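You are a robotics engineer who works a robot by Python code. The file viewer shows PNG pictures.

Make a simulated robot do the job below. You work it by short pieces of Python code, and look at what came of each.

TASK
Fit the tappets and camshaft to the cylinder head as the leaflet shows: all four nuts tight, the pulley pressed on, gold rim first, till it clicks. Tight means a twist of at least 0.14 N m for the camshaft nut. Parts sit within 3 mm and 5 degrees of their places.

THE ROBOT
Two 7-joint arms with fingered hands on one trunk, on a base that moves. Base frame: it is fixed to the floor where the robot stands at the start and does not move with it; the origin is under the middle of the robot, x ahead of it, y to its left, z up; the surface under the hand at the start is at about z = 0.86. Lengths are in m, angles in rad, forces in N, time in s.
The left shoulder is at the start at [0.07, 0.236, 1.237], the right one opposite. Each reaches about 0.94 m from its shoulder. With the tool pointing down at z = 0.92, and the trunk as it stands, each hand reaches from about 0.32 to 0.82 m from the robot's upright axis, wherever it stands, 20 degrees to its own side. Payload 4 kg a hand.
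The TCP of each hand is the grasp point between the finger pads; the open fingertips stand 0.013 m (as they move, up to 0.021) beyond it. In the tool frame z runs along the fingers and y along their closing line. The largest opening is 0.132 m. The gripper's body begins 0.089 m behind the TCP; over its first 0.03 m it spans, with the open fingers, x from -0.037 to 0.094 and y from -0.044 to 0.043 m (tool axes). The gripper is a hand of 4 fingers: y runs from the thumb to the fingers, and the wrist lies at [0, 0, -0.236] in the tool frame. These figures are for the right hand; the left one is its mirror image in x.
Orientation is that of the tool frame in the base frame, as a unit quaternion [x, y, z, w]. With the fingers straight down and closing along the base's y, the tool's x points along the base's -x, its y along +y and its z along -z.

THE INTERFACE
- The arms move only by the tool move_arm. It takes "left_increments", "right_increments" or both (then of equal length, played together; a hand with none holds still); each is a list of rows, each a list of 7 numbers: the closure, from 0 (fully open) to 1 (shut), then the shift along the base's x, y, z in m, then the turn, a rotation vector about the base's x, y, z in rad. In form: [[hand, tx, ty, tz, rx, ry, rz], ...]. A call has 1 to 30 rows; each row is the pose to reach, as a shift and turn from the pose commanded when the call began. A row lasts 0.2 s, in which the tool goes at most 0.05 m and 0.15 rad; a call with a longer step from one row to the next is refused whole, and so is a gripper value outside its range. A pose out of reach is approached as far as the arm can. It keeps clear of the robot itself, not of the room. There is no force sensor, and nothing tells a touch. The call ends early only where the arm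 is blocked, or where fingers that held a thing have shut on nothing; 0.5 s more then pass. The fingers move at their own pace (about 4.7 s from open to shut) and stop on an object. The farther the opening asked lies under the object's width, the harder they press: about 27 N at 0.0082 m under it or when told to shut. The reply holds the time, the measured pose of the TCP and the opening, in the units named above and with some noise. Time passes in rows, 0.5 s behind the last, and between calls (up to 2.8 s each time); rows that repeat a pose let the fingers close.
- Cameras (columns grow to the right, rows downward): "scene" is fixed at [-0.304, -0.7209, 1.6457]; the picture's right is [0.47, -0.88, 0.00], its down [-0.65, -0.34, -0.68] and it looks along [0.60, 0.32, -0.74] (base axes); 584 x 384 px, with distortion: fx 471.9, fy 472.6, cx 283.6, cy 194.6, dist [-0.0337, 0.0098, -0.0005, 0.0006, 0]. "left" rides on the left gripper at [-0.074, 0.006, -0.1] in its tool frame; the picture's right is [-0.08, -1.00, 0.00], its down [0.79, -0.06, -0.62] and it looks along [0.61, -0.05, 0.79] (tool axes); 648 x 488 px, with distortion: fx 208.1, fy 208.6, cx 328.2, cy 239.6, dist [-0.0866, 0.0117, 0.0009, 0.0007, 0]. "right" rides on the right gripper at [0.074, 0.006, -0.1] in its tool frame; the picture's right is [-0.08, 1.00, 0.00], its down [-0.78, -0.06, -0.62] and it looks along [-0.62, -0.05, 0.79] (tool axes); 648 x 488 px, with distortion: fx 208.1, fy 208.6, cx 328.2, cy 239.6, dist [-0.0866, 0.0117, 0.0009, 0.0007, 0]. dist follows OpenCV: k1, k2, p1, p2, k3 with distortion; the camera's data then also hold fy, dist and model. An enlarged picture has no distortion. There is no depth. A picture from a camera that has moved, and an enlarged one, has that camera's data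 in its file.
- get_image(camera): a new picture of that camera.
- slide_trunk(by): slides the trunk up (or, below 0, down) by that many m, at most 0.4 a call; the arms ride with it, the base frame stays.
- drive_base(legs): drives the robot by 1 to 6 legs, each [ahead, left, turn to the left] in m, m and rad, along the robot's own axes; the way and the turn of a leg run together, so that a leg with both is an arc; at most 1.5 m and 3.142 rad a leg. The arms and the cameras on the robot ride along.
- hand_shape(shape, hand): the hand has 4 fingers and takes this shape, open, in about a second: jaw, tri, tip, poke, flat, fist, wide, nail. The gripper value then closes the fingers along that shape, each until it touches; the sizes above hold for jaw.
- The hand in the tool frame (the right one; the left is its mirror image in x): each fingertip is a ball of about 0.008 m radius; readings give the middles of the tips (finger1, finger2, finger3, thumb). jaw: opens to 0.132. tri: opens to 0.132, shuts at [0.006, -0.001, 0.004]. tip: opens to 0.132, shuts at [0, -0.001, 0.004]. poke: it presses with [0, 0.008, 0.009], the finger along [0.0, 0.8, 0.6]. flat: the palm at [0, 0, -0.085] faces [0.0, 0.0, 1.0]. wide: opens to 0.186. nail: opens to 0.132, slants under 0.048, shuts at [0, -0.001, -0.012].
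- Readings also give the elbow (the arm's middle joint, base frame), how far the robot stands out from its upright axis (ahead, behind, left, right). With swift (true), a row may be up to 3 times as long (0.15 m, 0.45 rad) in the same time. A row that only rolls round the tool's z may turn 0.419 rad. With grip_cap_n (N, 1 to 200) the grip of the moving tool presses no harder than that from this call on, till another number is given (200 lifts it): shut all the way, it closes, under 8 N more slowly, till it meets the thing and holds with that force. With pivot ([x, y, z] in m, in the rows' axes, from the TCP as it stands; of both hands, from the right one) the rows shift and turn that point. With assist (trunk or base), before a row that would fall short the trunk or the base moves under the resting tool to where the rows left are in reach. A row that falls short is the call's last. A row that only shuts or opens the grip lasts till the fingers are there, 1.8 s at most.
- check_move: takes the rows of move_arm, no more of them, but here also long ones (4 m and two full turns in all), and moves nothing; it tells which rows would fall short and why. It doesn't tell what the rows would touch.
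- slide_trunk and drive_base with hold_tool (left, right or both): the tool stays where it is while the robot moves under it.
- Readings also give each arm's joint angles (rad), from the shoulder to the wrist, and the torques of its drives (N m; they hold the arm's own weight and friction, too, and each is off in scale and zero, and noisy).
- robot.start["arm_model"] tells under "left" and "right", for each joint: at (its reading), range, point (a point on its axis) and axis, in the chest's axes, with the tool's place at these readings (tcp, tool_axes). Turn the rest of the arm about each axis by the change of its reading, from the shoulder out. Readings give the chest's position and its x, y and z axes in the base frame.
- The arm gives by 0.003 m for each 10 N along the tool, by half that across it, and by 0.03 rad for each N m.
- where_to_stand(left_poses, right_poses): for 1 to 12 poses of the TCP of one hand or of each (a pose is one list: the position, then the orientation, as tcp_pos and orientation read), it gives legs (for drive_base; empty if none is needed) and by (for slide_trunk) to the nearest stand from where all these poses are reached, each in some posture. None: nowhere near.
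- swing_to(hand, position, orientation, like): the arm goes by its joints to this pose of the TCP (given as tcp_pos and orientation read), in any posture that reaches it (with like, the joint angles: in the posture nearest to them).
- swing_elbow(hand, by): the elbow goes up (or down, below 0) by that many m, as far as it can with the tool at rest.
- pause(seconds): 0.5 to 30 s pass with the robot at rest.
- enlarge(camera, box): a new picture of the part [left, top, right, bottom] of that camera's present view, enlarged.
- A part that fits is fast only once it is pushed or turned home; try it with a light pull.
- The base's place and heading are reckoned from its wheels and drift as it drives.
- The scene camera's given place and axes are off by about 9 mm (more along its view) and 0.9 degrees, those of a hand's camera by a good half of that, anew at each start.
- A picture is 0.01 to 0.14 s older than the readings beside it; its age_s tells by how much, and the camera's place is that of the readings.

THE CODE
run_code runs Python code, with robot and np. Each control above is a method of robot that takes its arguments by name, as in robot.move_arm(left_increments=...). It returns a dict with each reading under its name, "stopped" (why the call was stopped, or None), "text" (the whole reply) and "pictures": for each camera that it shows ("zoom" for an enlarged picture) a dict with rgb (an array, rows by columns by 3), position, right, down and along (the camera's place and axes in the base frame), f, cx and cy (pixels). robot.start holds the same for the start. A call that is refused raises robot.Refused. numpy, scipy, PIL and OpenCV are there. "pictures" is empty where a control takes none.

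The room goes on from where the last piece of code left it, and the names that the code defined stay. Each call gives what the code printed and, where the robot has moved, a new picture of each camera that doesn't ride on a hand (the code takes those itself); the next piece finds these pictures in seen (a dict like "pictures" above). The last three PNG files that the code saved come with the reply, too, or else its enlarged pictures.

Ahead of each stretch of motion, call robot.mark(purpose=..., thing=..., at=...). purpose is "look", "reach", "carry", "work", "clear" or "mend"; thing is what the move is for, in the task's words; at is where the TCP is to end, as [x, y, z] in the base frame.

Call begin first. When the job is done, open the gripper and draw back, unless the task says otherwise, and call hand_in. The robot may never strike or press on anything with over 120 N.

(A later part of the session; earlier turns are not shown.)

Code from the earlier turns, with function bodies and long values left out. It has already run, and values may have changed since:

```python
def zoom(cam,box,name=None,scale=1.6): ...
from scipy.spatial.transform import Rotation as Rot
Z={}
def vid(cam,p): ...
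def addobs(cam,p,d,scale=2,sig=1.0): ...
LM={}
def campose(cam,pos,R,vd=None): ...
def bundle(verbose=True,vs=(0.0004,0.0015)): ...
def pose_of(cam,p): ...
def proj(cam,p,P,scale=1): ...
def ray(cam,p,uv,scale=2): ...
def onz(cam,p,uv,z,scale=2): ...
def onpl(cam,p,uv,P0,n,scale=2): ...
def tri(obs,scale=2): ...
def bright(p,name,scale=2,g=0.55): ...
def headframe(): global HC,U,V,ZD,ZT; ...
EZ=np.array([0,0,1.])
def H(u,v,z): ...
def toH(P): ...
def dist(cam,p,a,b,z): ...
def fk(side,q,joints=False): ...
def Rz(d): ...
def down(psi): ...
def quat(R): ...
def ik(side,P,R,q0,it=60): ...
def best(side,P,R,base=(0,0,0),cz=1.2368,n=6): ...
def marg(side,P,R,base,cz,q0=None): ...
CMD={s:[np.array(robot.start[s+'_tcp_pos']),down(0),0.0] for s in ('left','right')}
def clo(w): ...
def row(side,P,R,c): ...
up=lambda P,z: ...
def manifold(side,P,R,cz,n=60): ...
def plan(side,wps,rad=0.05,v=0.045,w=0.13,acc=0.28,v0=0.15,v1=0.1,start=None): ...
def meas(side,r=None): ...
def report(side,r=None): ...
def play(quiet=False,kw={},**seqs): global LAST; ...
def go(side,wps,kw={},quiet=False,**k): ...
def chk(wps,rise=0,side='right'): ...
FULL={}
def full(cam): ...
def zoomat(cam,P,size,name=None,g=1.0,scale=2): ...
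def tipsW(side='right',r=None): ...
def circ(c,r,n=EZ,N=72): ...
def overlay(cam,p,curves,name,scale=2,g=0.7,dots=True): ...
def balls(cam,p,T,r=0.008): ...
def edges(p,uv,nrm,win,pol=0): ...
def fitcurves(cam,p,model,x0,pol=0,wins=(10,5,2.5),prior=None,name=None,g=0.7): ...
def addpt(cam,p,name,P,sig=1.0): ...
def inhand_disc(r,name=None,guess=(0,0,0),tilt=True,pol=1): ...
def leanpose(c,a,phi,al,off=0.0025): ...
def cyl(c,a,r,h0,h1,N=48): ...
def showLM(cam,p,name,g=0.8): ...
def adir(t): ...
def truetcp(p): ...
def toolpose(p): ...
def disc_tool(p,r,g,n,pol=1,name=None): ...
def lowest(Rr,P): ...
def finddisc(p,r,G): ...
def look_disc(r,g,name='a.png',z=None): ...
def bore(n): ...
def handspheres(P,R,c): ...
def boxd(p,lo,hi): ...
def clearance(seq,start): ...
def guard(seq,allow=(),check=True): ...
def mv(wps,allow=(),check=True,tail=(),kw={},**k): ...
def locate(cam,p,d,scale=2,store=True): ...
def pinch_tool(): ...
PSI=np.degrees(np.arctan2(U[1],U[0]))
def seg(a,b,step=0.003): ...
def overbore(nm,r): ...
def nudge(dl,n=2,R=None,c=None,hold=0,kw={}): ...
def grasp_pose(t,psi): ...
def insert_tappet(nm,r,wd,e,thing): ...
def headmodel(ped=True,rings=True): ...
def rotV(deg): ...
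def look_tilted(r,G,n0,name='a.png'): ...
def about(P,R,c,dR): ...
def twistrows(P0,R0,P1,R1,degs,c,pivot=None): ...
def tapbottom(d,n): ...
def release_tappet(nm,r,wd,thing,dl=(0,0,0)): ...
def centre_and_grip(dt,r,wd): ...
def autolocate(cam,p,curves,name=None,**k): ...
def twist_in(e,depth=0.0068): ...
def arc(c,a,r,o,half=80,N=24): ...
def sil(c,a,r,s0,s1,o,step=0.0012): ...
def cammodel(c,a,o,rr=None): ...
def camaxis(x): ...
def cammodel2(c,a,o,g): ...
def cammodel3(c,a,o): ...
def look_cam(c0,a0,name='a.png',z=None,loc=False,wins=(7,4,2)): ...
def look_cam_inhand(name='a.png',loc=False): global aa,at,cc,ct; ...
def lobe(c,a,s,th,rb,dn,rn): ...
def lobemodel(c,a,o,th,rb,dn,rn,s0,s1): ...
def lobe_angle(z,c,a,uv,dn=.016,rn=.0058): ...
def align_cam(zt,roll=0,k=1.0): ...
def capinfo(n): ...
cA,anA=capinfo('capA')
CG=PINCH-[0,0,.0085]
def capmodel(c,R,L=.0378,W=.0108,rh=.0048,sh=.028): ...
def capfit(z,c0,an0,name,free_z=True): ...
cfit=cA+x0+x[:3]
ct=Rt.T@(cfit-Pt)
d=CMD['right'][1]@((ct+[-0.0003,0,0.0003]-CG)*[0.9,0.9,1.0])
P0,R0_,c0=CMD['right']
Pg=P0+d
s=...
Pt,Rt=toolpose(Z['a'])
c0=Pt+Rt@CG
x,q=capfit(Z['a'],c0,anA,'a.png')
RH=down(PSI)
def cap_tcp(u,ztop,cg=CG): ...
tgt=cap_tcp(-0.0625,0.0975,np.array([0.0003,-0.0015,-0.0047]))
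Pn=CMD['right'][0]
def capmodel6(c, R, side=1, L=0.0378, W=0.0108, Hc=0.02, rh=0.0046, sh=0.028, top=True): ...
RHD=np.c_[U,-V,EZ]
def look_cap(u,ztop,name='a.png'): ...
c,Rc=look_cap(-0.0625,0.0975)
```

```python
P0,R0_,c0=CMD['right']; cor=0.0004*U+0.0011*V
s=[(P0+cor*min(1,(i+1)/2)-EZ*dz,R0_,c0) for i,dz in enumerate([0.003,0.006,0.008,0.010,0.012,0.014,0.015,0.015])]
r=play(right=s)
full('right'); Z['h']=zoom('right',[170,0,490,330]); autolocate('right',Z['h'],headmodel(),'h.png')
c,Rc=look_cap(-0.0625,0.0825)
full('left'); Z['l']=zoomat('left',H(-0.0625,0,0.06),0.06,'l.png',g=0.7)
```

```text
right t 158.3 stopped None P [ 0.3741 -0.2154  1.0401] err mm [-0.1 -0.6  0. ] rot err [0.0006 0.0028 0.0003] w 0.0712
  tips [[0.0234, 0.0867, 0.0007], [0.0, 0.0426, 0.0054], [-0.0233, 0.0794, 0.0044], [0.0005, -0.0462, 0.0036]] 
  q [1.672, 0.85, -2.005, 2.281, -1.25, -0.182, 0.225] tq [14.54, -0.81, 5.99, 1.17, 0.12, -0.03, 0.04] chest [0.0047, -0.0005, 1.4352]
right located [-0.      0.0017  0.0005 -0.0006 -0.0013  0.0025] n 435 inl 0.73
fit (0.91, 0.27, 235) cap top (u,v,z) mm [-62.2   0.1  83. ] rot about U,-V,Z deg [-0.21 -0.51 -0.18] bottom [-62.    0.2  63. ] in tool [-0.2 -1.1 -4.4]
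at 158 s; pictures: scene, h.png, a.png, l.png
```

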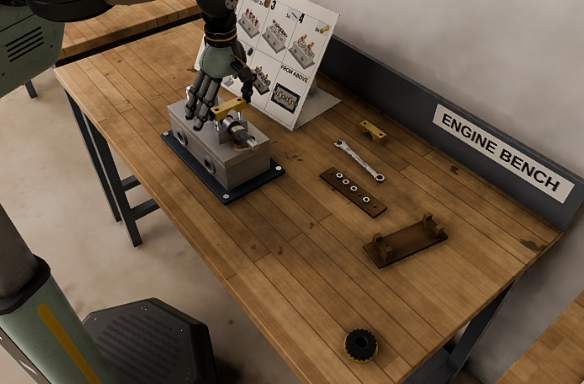

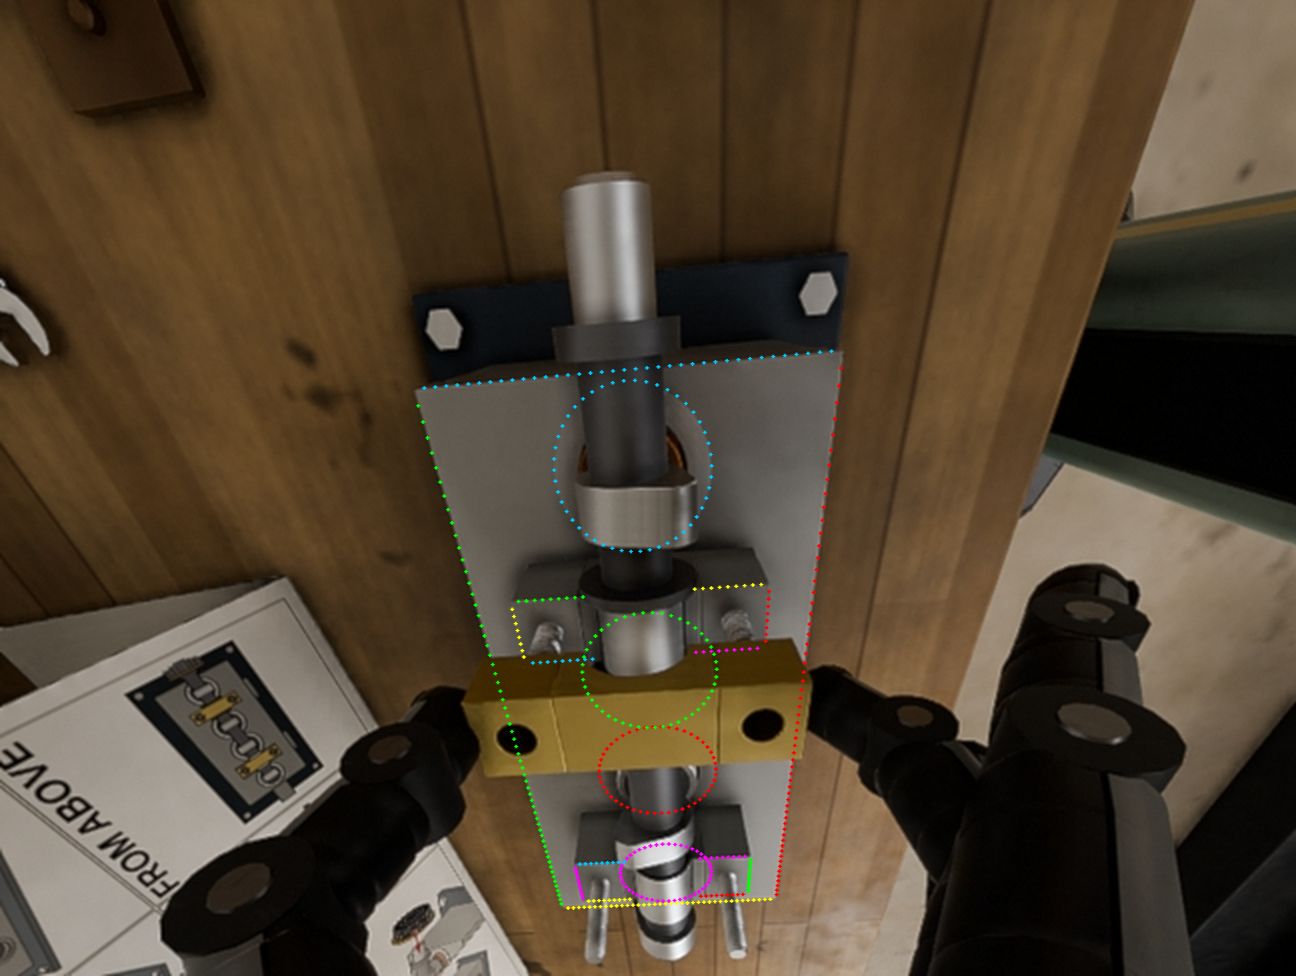

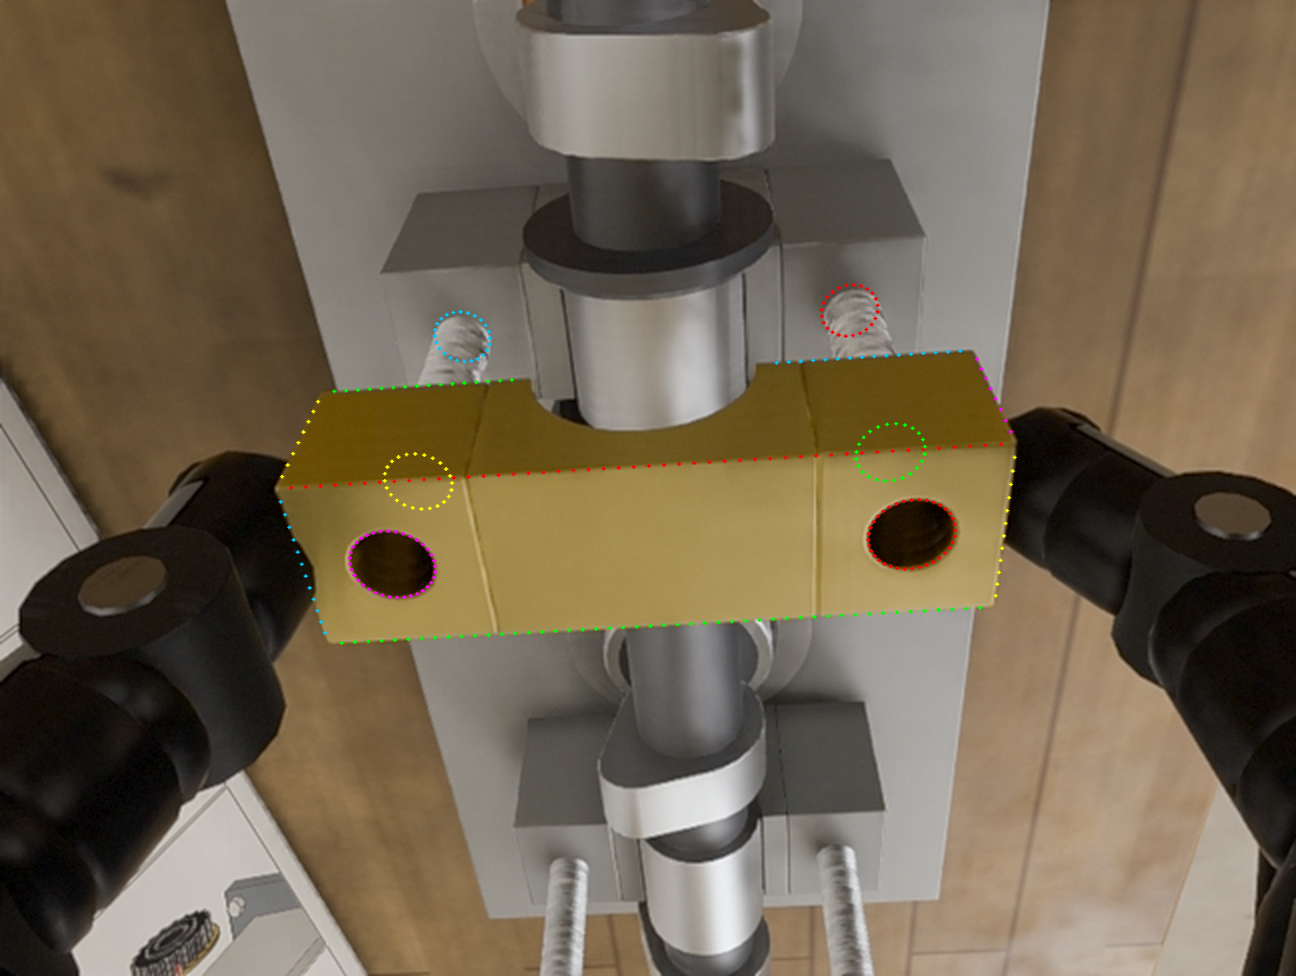

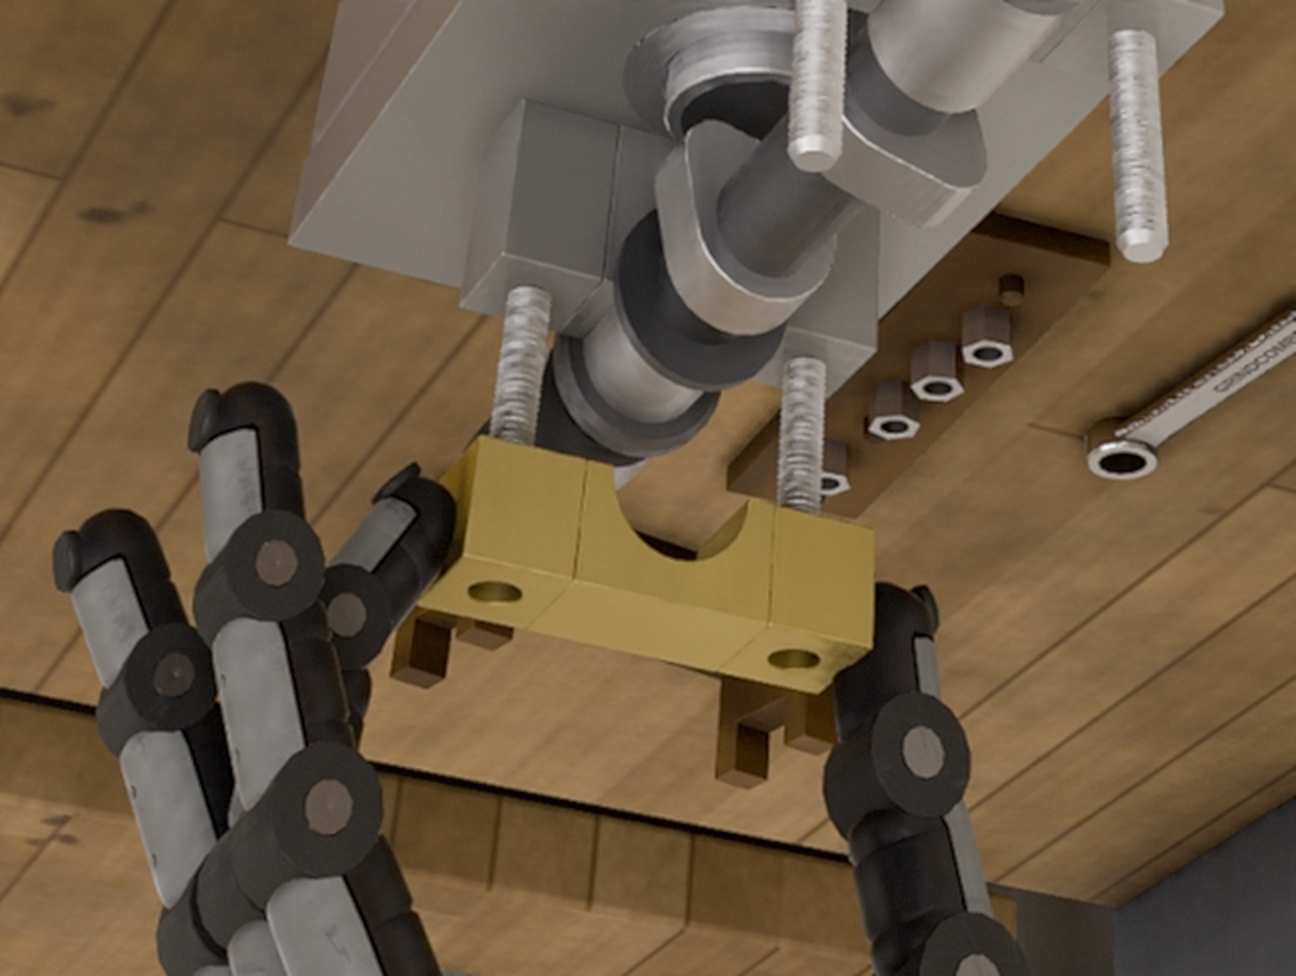

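```python
P0,R0_,c0=CMD['right']; cor=-0.0003*U-0.0001*V
s=[(P0+cor*min(1,(i+1)/2)-EZ*dz,R0_,c0) for i,dz in enumerate([0.003,0.007,0.012,0.017,0.022,0.026,0.029,0.0315,0.033,0.033])]
r=play(right=s)
full('right'); Z['h']=zoom('right',[170,0,490,330]); autolocate('right',Z['h'],headmodel())
c,Rc=look_cap(-0.0625,0.05)
full('left'); Z['l']=zoomat('left',H(-0.0625,0,0.05),0.06,'l.png',g=0.7)
```

```text
right t 160.4 stopped None P [ 0.3742 -0.2151  1.0074] err mm [ 0.2 -0.   0.3] rot err [0.0017 0.0011 0.003 ] w 0.071
  tips [[0.0234, 0.0867, 0.0007], [0.0002, 0.0412, 0.0055], [-0.0233, 0.0794, 0.0044], [0.0005, -0.0462, 0.0036]] 
  q [1.609, 0.827, -2.054, 2.225, -1.183, -0.25, 0.178] tq [14.38, 0.55, 5.49, 0.87, 0.15, 0.08, -0.02] chest [0.0046, -0.0, 1.4359]
right located [-0.0001  0.0013 -0.0016  0.0004 -0.0014  0.0021] n 439 inl 0.68
fit (0.8, 0.33, 220) cap top (u,v,z) mm [-62.3   0.   51.3] rot about U,-V,Z deg [-0.2  -1.05 -0.2 ] bottom [-62.    0.1  31.3] in tool [ 0.1 -1.2 -5.1]
at 160 s; pictures: scene, a.png, l.png
```

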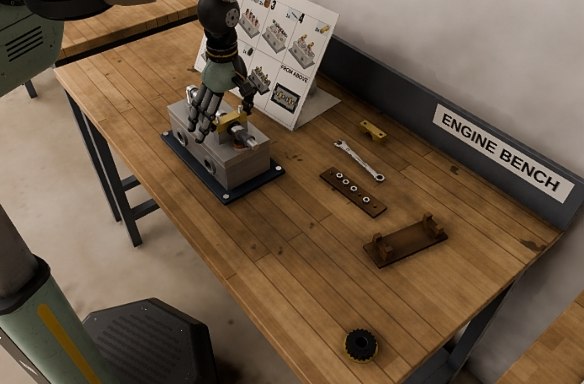

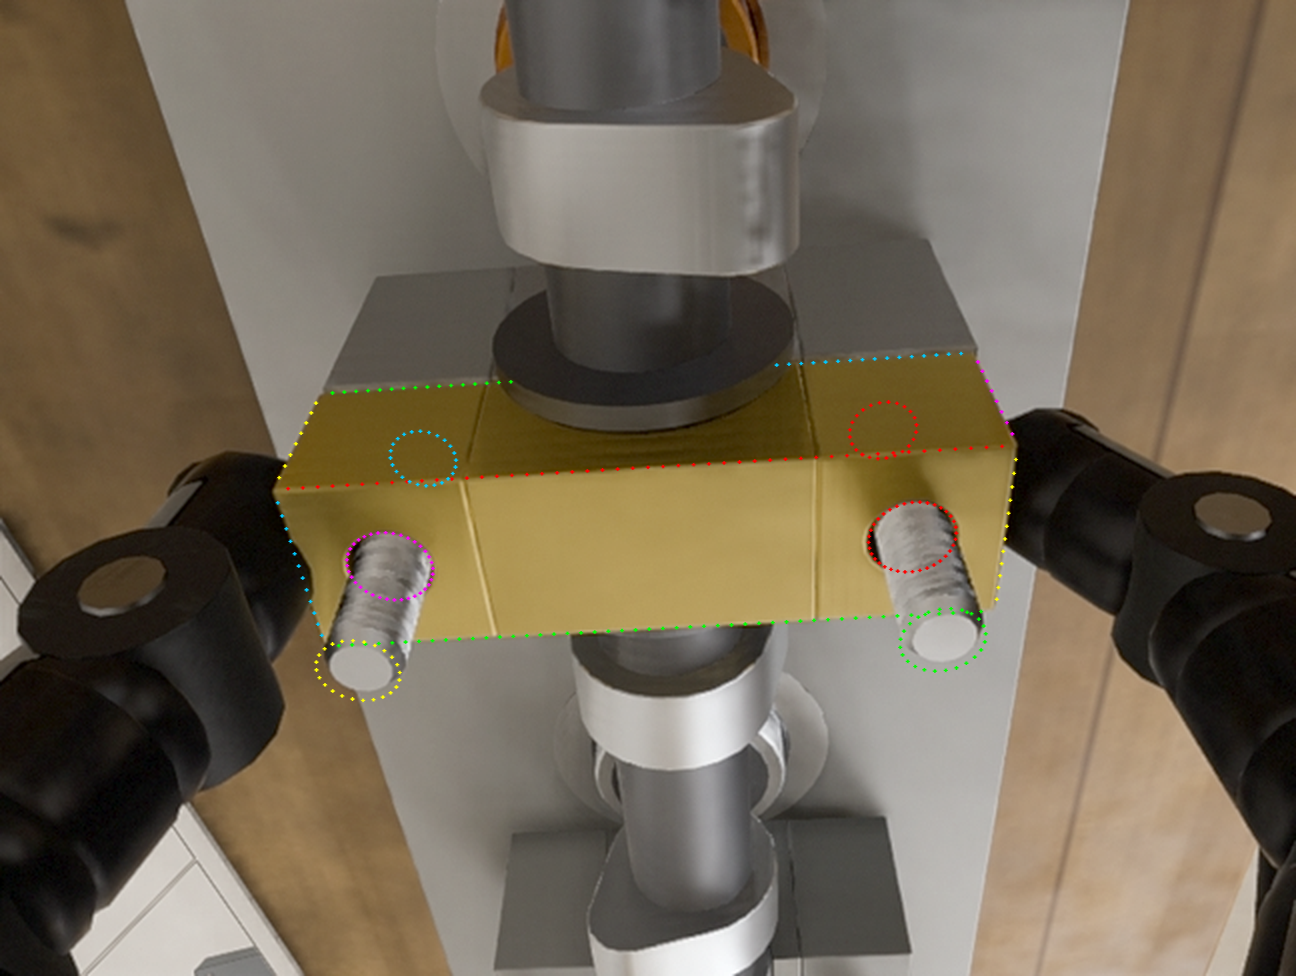

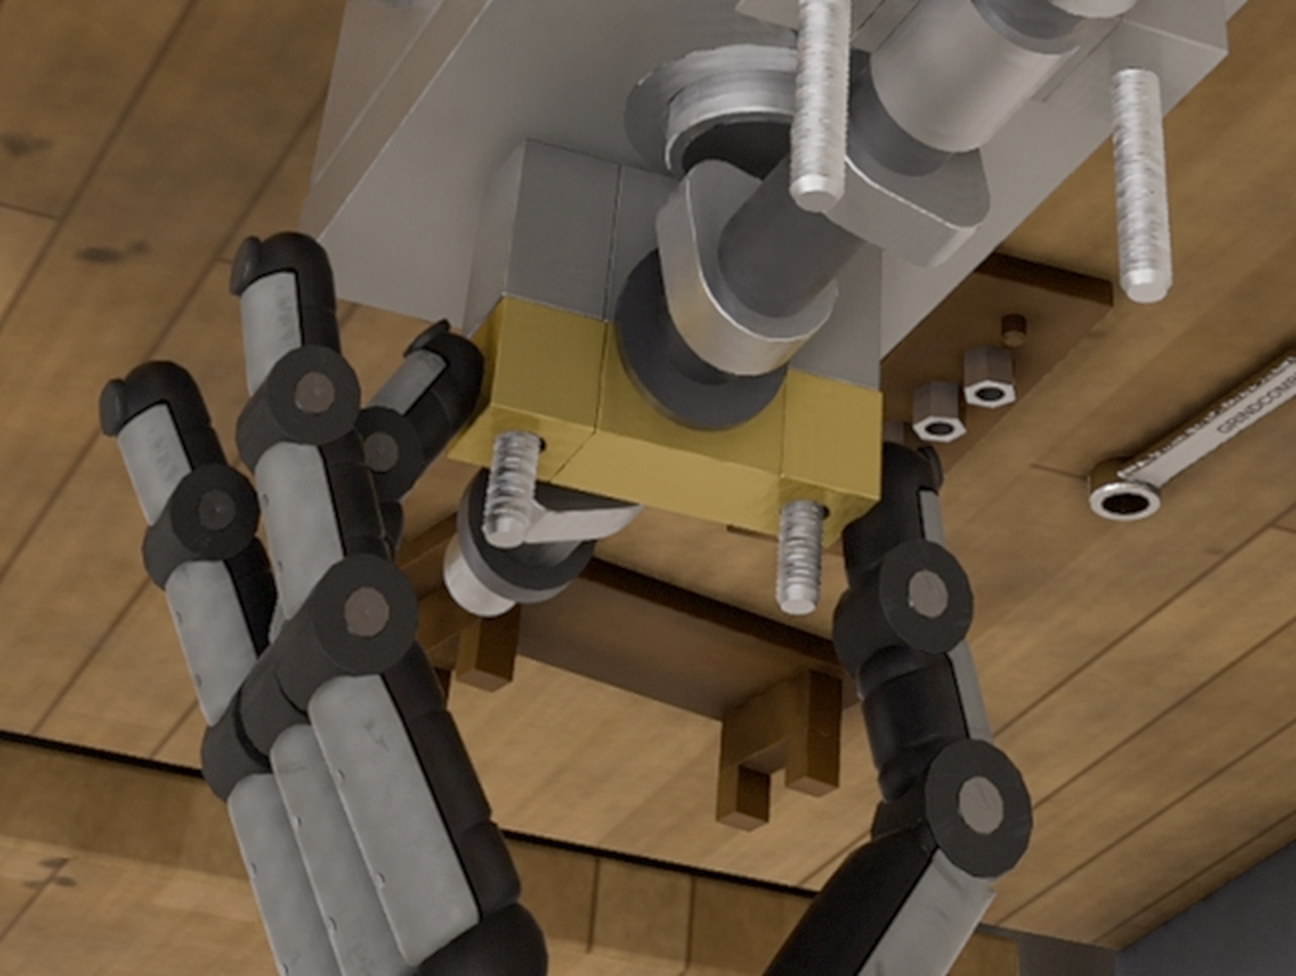

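```python
cB,anB=capinfo('capB'); print(cB,anB,toH(cB))
RB=down(PSI-90)
for sg in (1,-1):
    Rk=rotV(sg*20)@RB
    if Rk[:,2]@U>0: break
print(np.round(np.c_[U,V,EZ].T@Rk,3))
P0,R0_,c0=CMD['right']; co=clo(0.090)
robot.mark(purpose='clear',thing='first bearing cap',at=(P0+[0,0,0.05]).tolist())
r=play(right=[(P0,R0_,co),(P0+[0,0,0.004],R0_,co),(P0+[0,0,0.02],R0_,co),(P0+[0,0,0.045],R0_,co)])
Pk=H(-0.165,0.30,ZT-ZD+0.045)
robot.mark(purpose='mend',thing='leaflet stand, pushed out of place earlier',at=Pk.tolist())
r=mv([(H(-0.09,0.03,0.11),down(PSI-15),None),(H(-0.17,0.15,0.09),rotV(sg*8)@down(PSI-60),None),(Pk+[0,0,0.06],Rk,None)],v0=0.4)
r=robot.slide_trunk(by=-0.06); LAST=r; print(r['text'])
for k in CMD: CMD[k][0]=CMD[k][0]-[0,0,0.06]
report('right'); report('left')
full('right'); bright(FULL['right'],'f.png',2,0.7)
full('scene'); Z['s']=zoomat('scene',H(-0.08,0.27,-0.03),0.16,'s.png',g=0.8)
full('left'); bright(FULL['left'],'l.png',2,0.7)
```

```text
[ 0.648  -0.4585  0.8814] 65.42471688977963 [-0.1766  0.3477 -0.0809]
[[-0.     0.94   0.342]
 [-1.    -0.     0.   ]
 [-0.     0.342 -0.94 ]]
right t 162.9 stopped None P [ 0.3742 -0.216   1.0506] err mm [ 0.2 -0.9 -1.5] rot err [0.0044 0.0005 0.0003] w 0.0894
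  tips [[0.0232, 0.1034, -0.0126], [0.0001, 0.0526, 0.0052], [-0.0232, 0.0981, -0.008], [0.0, -0.0537, 0.0043]] 
  q [1.695, 0.853, -1.998, 2.295, -1.262, -0.157, 0.237] tq [14.23, -0.95, 5.9, 0.85, 0.02, 0.17, 0.05] chest [0.0044, -0.0, 1.4358]
rows 15 clear {'table': 0.074, 'head': 0.079, 'ped': 0.049, 'stud': 0.02, 'leaflet': 0.02}
right t 167.1 stopped None P [ 0.6093 -0.4281  0.9653] err mm [ 0.5  0.9 -1.4] rot err [-0.0012 -0.006   0.0027] w 0.0894
  tips [[0.0232, 0.1034, -0.0126], [0.0001, 0.0526, 0.0052], [-0.0232, 0.0981, -0.008], [0.0, -0.0537, 0.0043]] 
  q [1.401, 0.918, -1.92, 1.056, -0.876, 0.422, 0.656] tq [19.3, 2.79, 6.07, -1.23, 0.49, 0.31, 0.04] chest [0.0057, -0.0009, 1.4375]
clock: 168.4
left_tcp_pos: [0.3998, 0.2099, 1.0799]
left_orientation: [-0.706, 0.708, 0.0, 0.001]
left_grip_width: 0.1317
left_shape: jaw
left_fingertips: [[-0.023, 0.0746, 0.005], [0.0005, 0.0742, 0.0048], [0.023, 0.0745, 0.005], [-0.0001, -0.0755, 0.0039]]
left_joint angles: [2.0, 0.826, -2.018, 2.311, -1.286, 0.127, -0.136]
left_joint torques: [20.53, -1.4, 4.69, -2.59, -0.21, 0.1, 0.08]
left_elbow: [0.3086, 0.4744, 1.4699]
right_tcp_pos: [0.6094, -0.4291, 0.906]
right_orientation: [0.198, 0.964, 0.171, 0.038]
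right_grip_width: 0.0894
right_shape: tip
right_fingertips: [[0.0232, 0.1034, -0.0126], [0.0001, 0.0526, 0.0052], [-0.0232, 0.0981, -0.008], [0.0, -0.0537, 0.0043]]
right_joint angles: [1.424, 0.918, -1.953, 1.065, -0.86, 0.435, 0.672]
right_joint torques: [18.56, 1.88, 5.78, -1.71, 0.66, 0.44, -0.01]
right_elbow: [0.2987, -0.4939, 1.3283]
trunk travel left (down, up): [-0.855, 0.085]
robot x, y, heading: [-0.0021, 0.0011, 0.001]
stands out: [0.677, 0.288, 0.548, 0.57]
chest position: [0.0041, -0.0016, 1.3742]
chest axes: [[1.0, 0.0, -0.0031], [0.0, 1.0, 0.0007], [0.0031, -0.0007, 1.0]]
right t 168.4 stopped None P [ 0.6094 -0.4291  0.906 ] err mm [ 0.6 -0.1 -0.7] rot err [ 0.0007 -0.0064  0.0028] w 0.0894
  tips [[0.0232, 0.1034, -0.0126], [0.0001, 0.0526, 0.0052], [-0.0232, 0.0981, -0.008], [0.0, -0.0537, 0.0043]] 
  q [1.424, 0.918, -1.953, 1.065, -0.86, 0.435, 0.672] tq [18.56, 1.88, 5.78, -1.71, 0.66, 0.44, -0.01] chest [0.0041, -0.0016, 1.3742]
left t 168.4 stopped None P [0.3998 0.2099 1.0799] err mm [-0.2 -0.1 -0.1] rot err [ 0.0014 -0.0014 -0.0028] w 0.1317
  tips [[-0.023, 0.0746, 0.005], [0.0005, 0.0742, 0.0048], [0.023, 0.0745, 0.005], [-0.0001, -0.0755, 0.0039]] 
  q [2.0, 0.826, -2.018, 2.311, -1.286, 0.127, -0.136] tq [20.53, -1.4, 4.69, -2.59, -0.21, 0.1, 0.08] chest [0.0041, -0.0016, 1.3742]
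at 168 s; pictures: scene, f.png, s.png, l.png
```

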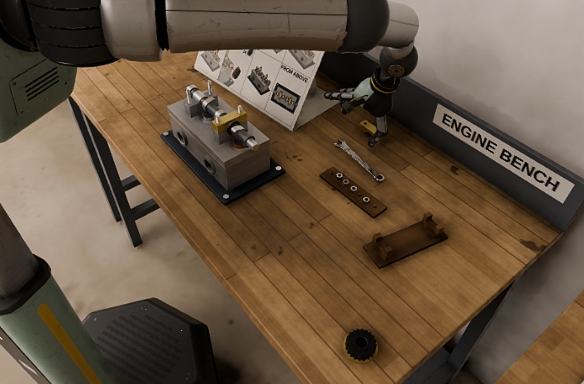

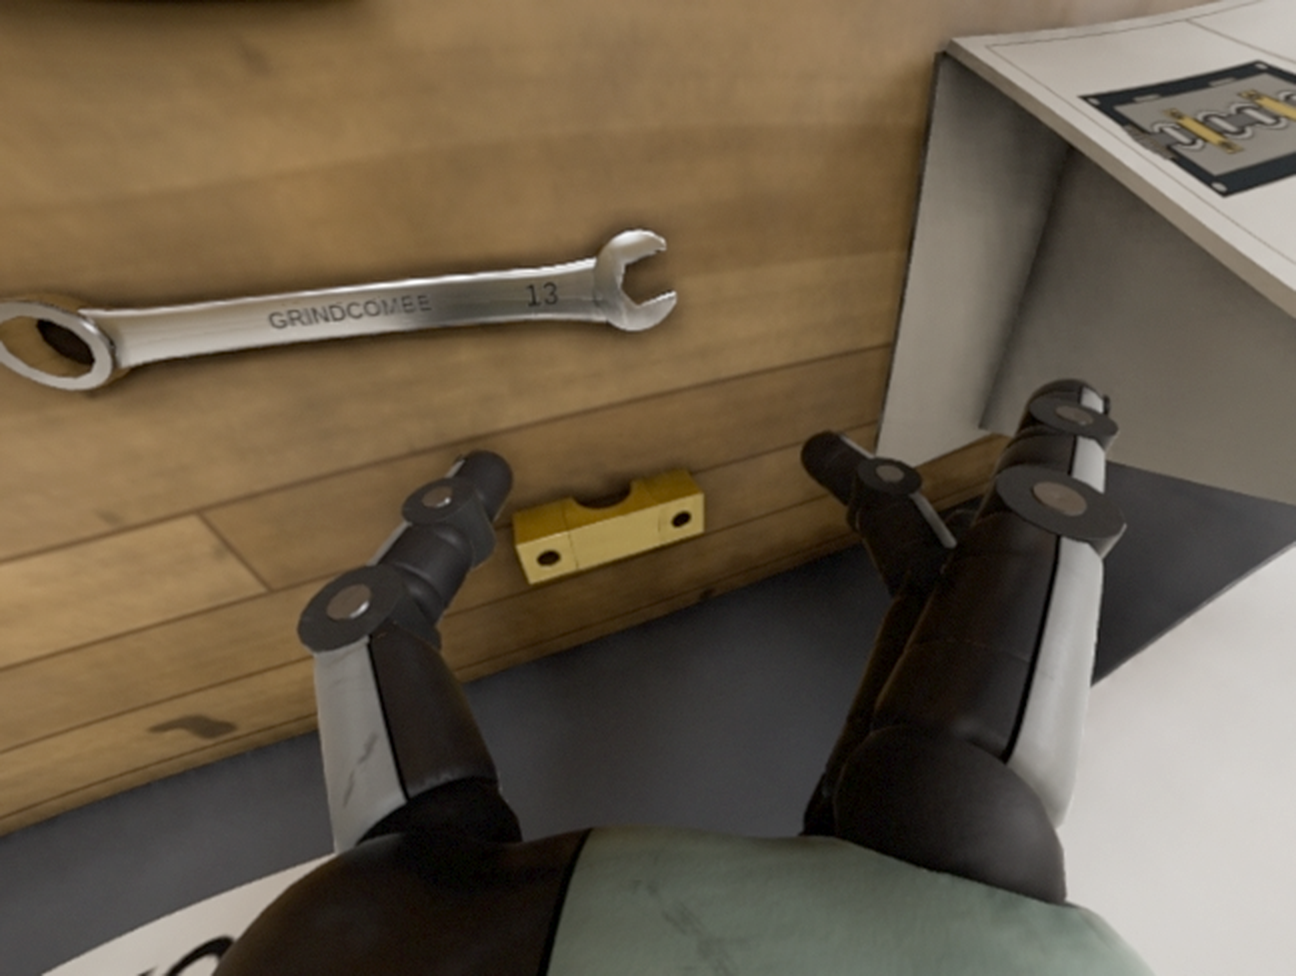

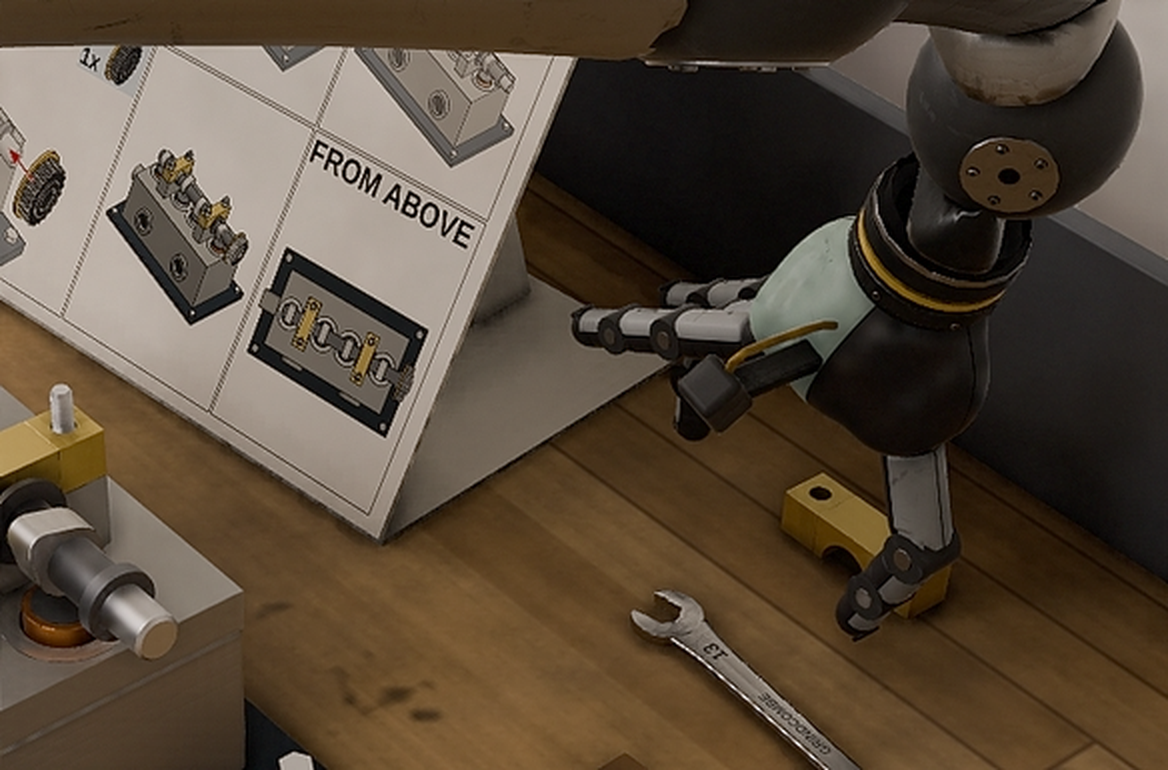

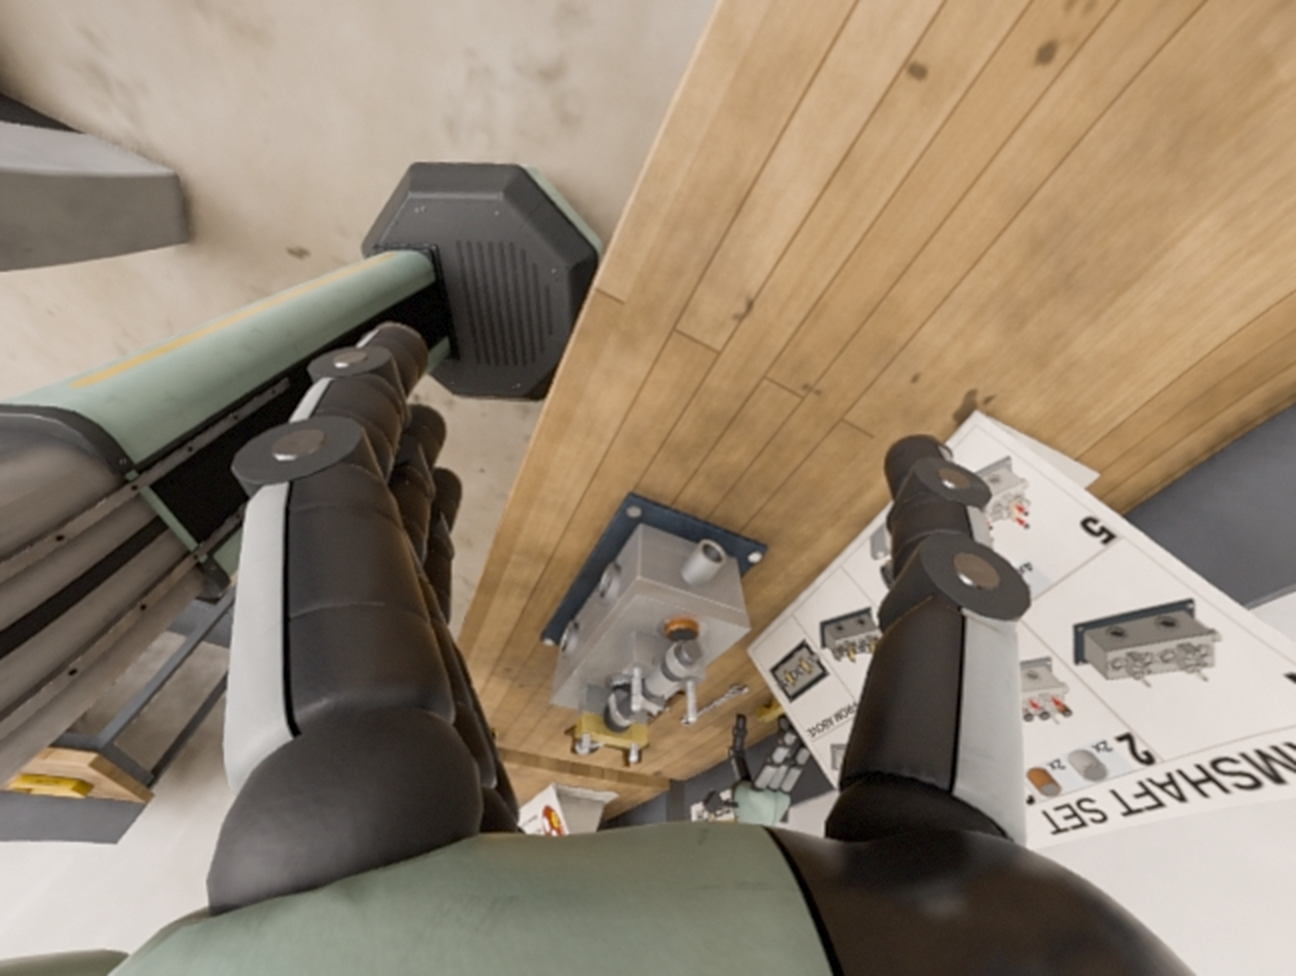

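```python
print(np.round([toH(t) for t in tipsW()],4))
print('corner',toH(onz('right',FULL['right'],(950,40),ZT+0.002)))
Z['cB0']=zoomat('right',cB,0.06)
x,q=capfit(Z['cB0'],cB,anB,'a.png',free_z=False); print(x,q); cB1=cB+x[:3]; anB1=anB+np.degrees(x[3])
P0=CMD['right'][0]; P1=P0+0.056*U+0.004*V+0.008*EZ; P2=P1-0.062*V
robot.mark(purpose='mend',thing='leaflet stand, pushed out of place earlier',at=P2.tolist())
r=mv([(P1,None,None),(P2,None,None)],allow=('leaflet',),rad=0.006,v=0.011)
full('right'); bright(FULL['right'],'f.png',2,0.7)
full('scene'); Z['s']=zoomat('scene',H(-0.08,0.27,-0.03),0.16,'s.png',g=0.8)
```

```text
[[-0.0722  0.2769 -0.0089]
 [-0.1137  0.3003 -0.043 ]
 [-0.0755  0.3233 -0.0148]
 [-0.2138  0.3009 -0.0788]]
corner [-0.0399  0.1907 -0.0986]
[-0.0035 -0.0014  0.0021 -0.0016] (0.63, 0.75, 192)
rows 14 clear {'table': 0.014, 'head': 0.098, 'ped': 0.125, 'stud': 0.133, 'leaflet': -0.032}
right t 171.6 stopped None P [ 0.5772 -0.3547  0.914 ] err mm [-0.6 -0.2 -0.7] rot err [-0.0012 -0.006   0.0027] w 0.0895
  tips [[0.0228, 0.1009, -0.0108], [0.0001, 0.0526, 0.0052], [-0.0232, 0.0981, -0.008], [0.0, -0.0537, 0.0043]] 
  q [1.405, 1.004, -1.857, 1.407, -0.871, 0.213, 0.845] tq [17.3, 2.81, 7.52, 0.01, 0.77, 0.27, 0.04] chest [0.0045, -0.0015, 1.3742]
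at 172 s; pictures: scene, a.png, f.png, s.png
```

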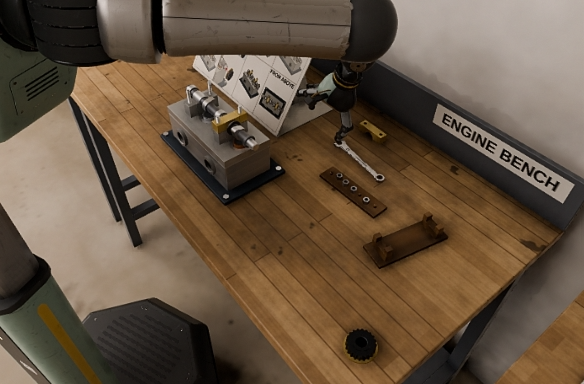

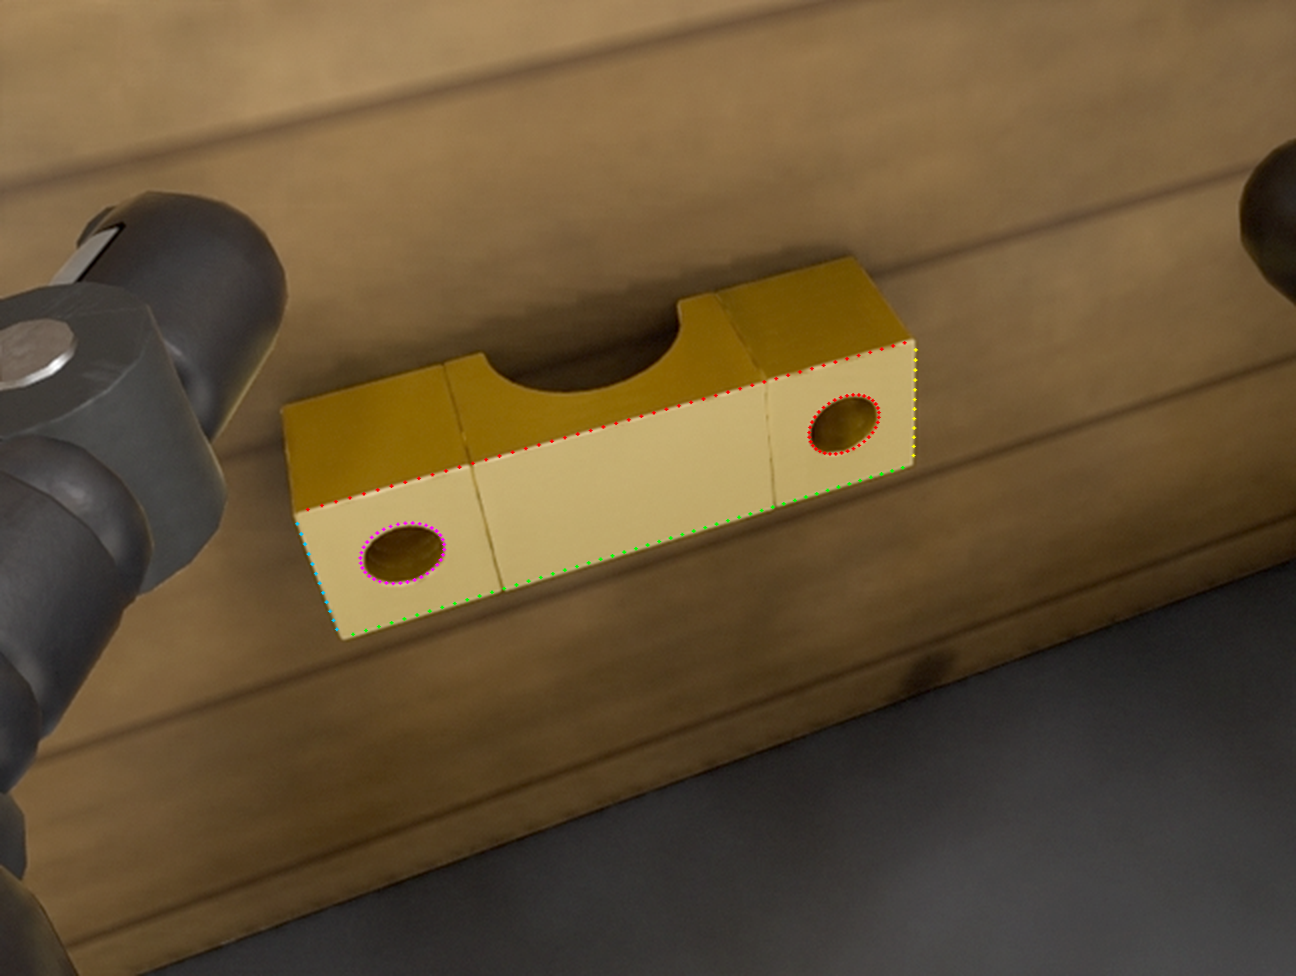

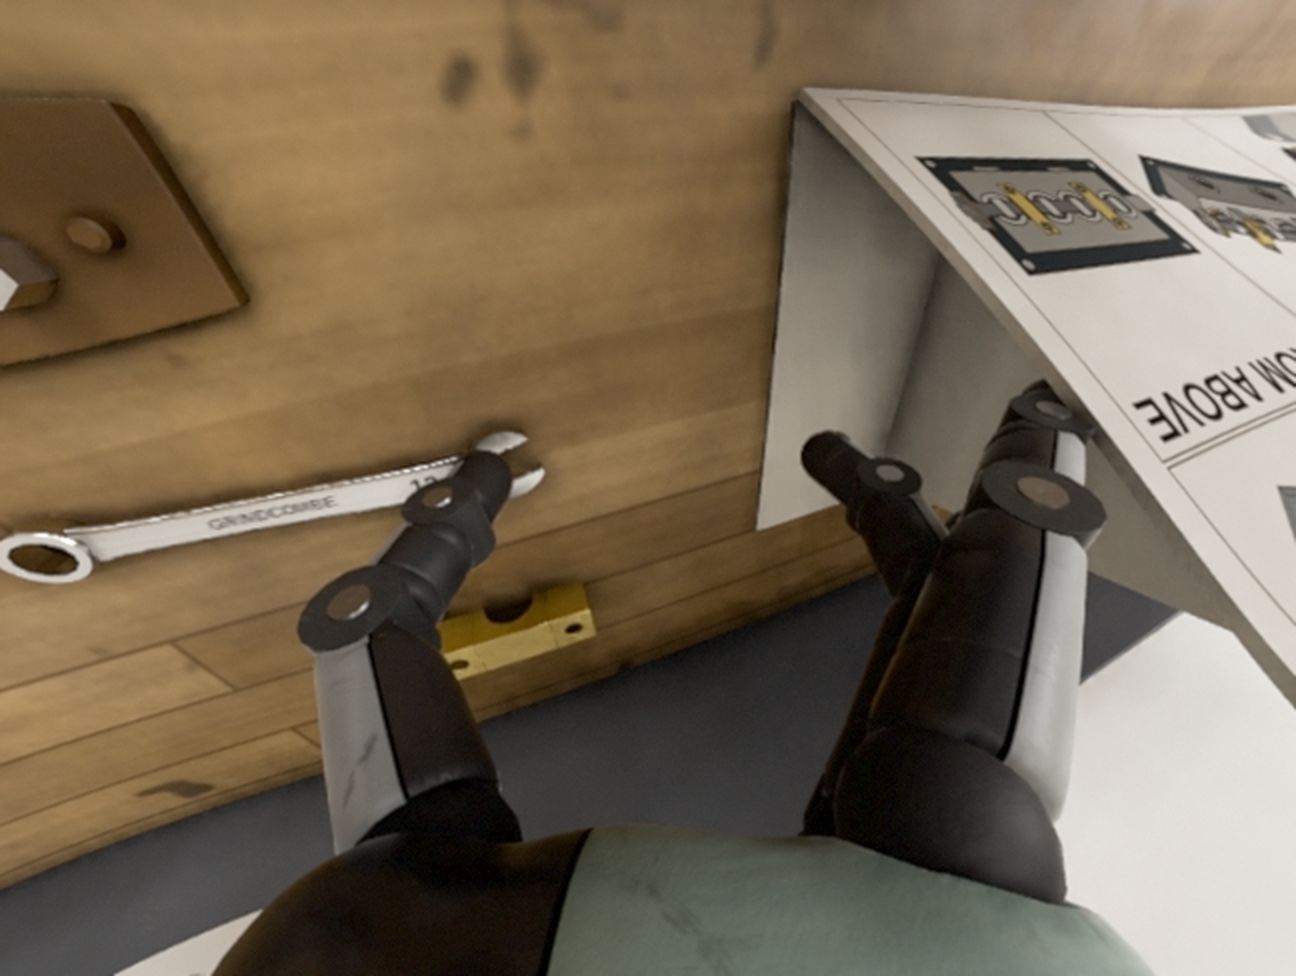

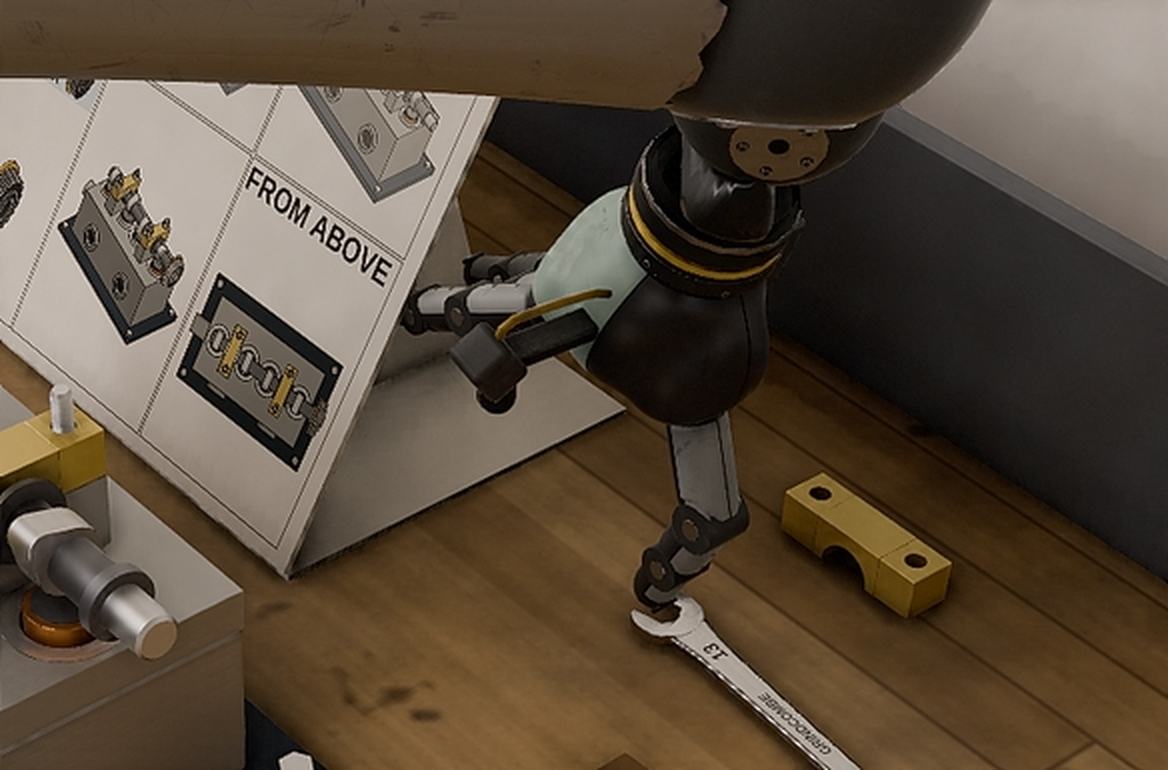

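```python
print('corner',toH(onz('right',FULL['right'],(803,88),ZT+0.002)),'foot',toH(onz('right',FULL['right'],(756,530),ZT+0.002)))
full('left'); bright(FULL['left'],'l.png',2,0.7)
Pw=onz('left',FULL['left'],(978,410),ZT+0.002); print('left corner before',toH(Pw))
RB=down(anB1-90); cBe=(cB+cB1)/2; cBe[2]=ZT+0.020
tgt=cBe-RB@CG+[0,0,0.005]
P0,R0_,c0=CMD['right']
robot.mark(purpose='reach',thing='second bearing cap',at=(tgt-[0,0,0.005]).tolist())
s=plan('right',[(P0-0.05*U+0.025*V+0.005*EZ,None,None),(tgt+[0,0,0.033],RB,None),(tgt,RB,None)],rad=[0.02,0.012],v=0.025); s+=[s[-1]]
guard(s,('leaflet',)); print(np.round([toH(x[0]) for x in s],3))
```

```text
corner [-0.0348  0.1449 -0.0986] foot [-0.0388  0.3387 -0.0986]
left corner before [ 0.3818  0.153  -0.0986]
rows 11 clear {'table': 0.008, 'head': 0.099, 'ped': 0.126, 'stud': 0.134, 'leaflet': -0.03}
[[-0.115  0.245 -0.047]
 [-0.127  0.251 -0.046]
 [-0.144  0.259 -0.044]
 [-0.16   0.276 -0.043]
 [-0.166  0.298 -0.044]
 [-0.171  0.321 -0.045]
 [-0.176  0.34  -0.047]
 [-0.177  0.346 -0.062]
 [-0.177  0.346 -0.074]
 [-0.177  0.346 -0.08 ]
 [-0.177  0.346 -0.08 ]]
at 172 s; pictures: scene, l.png
```

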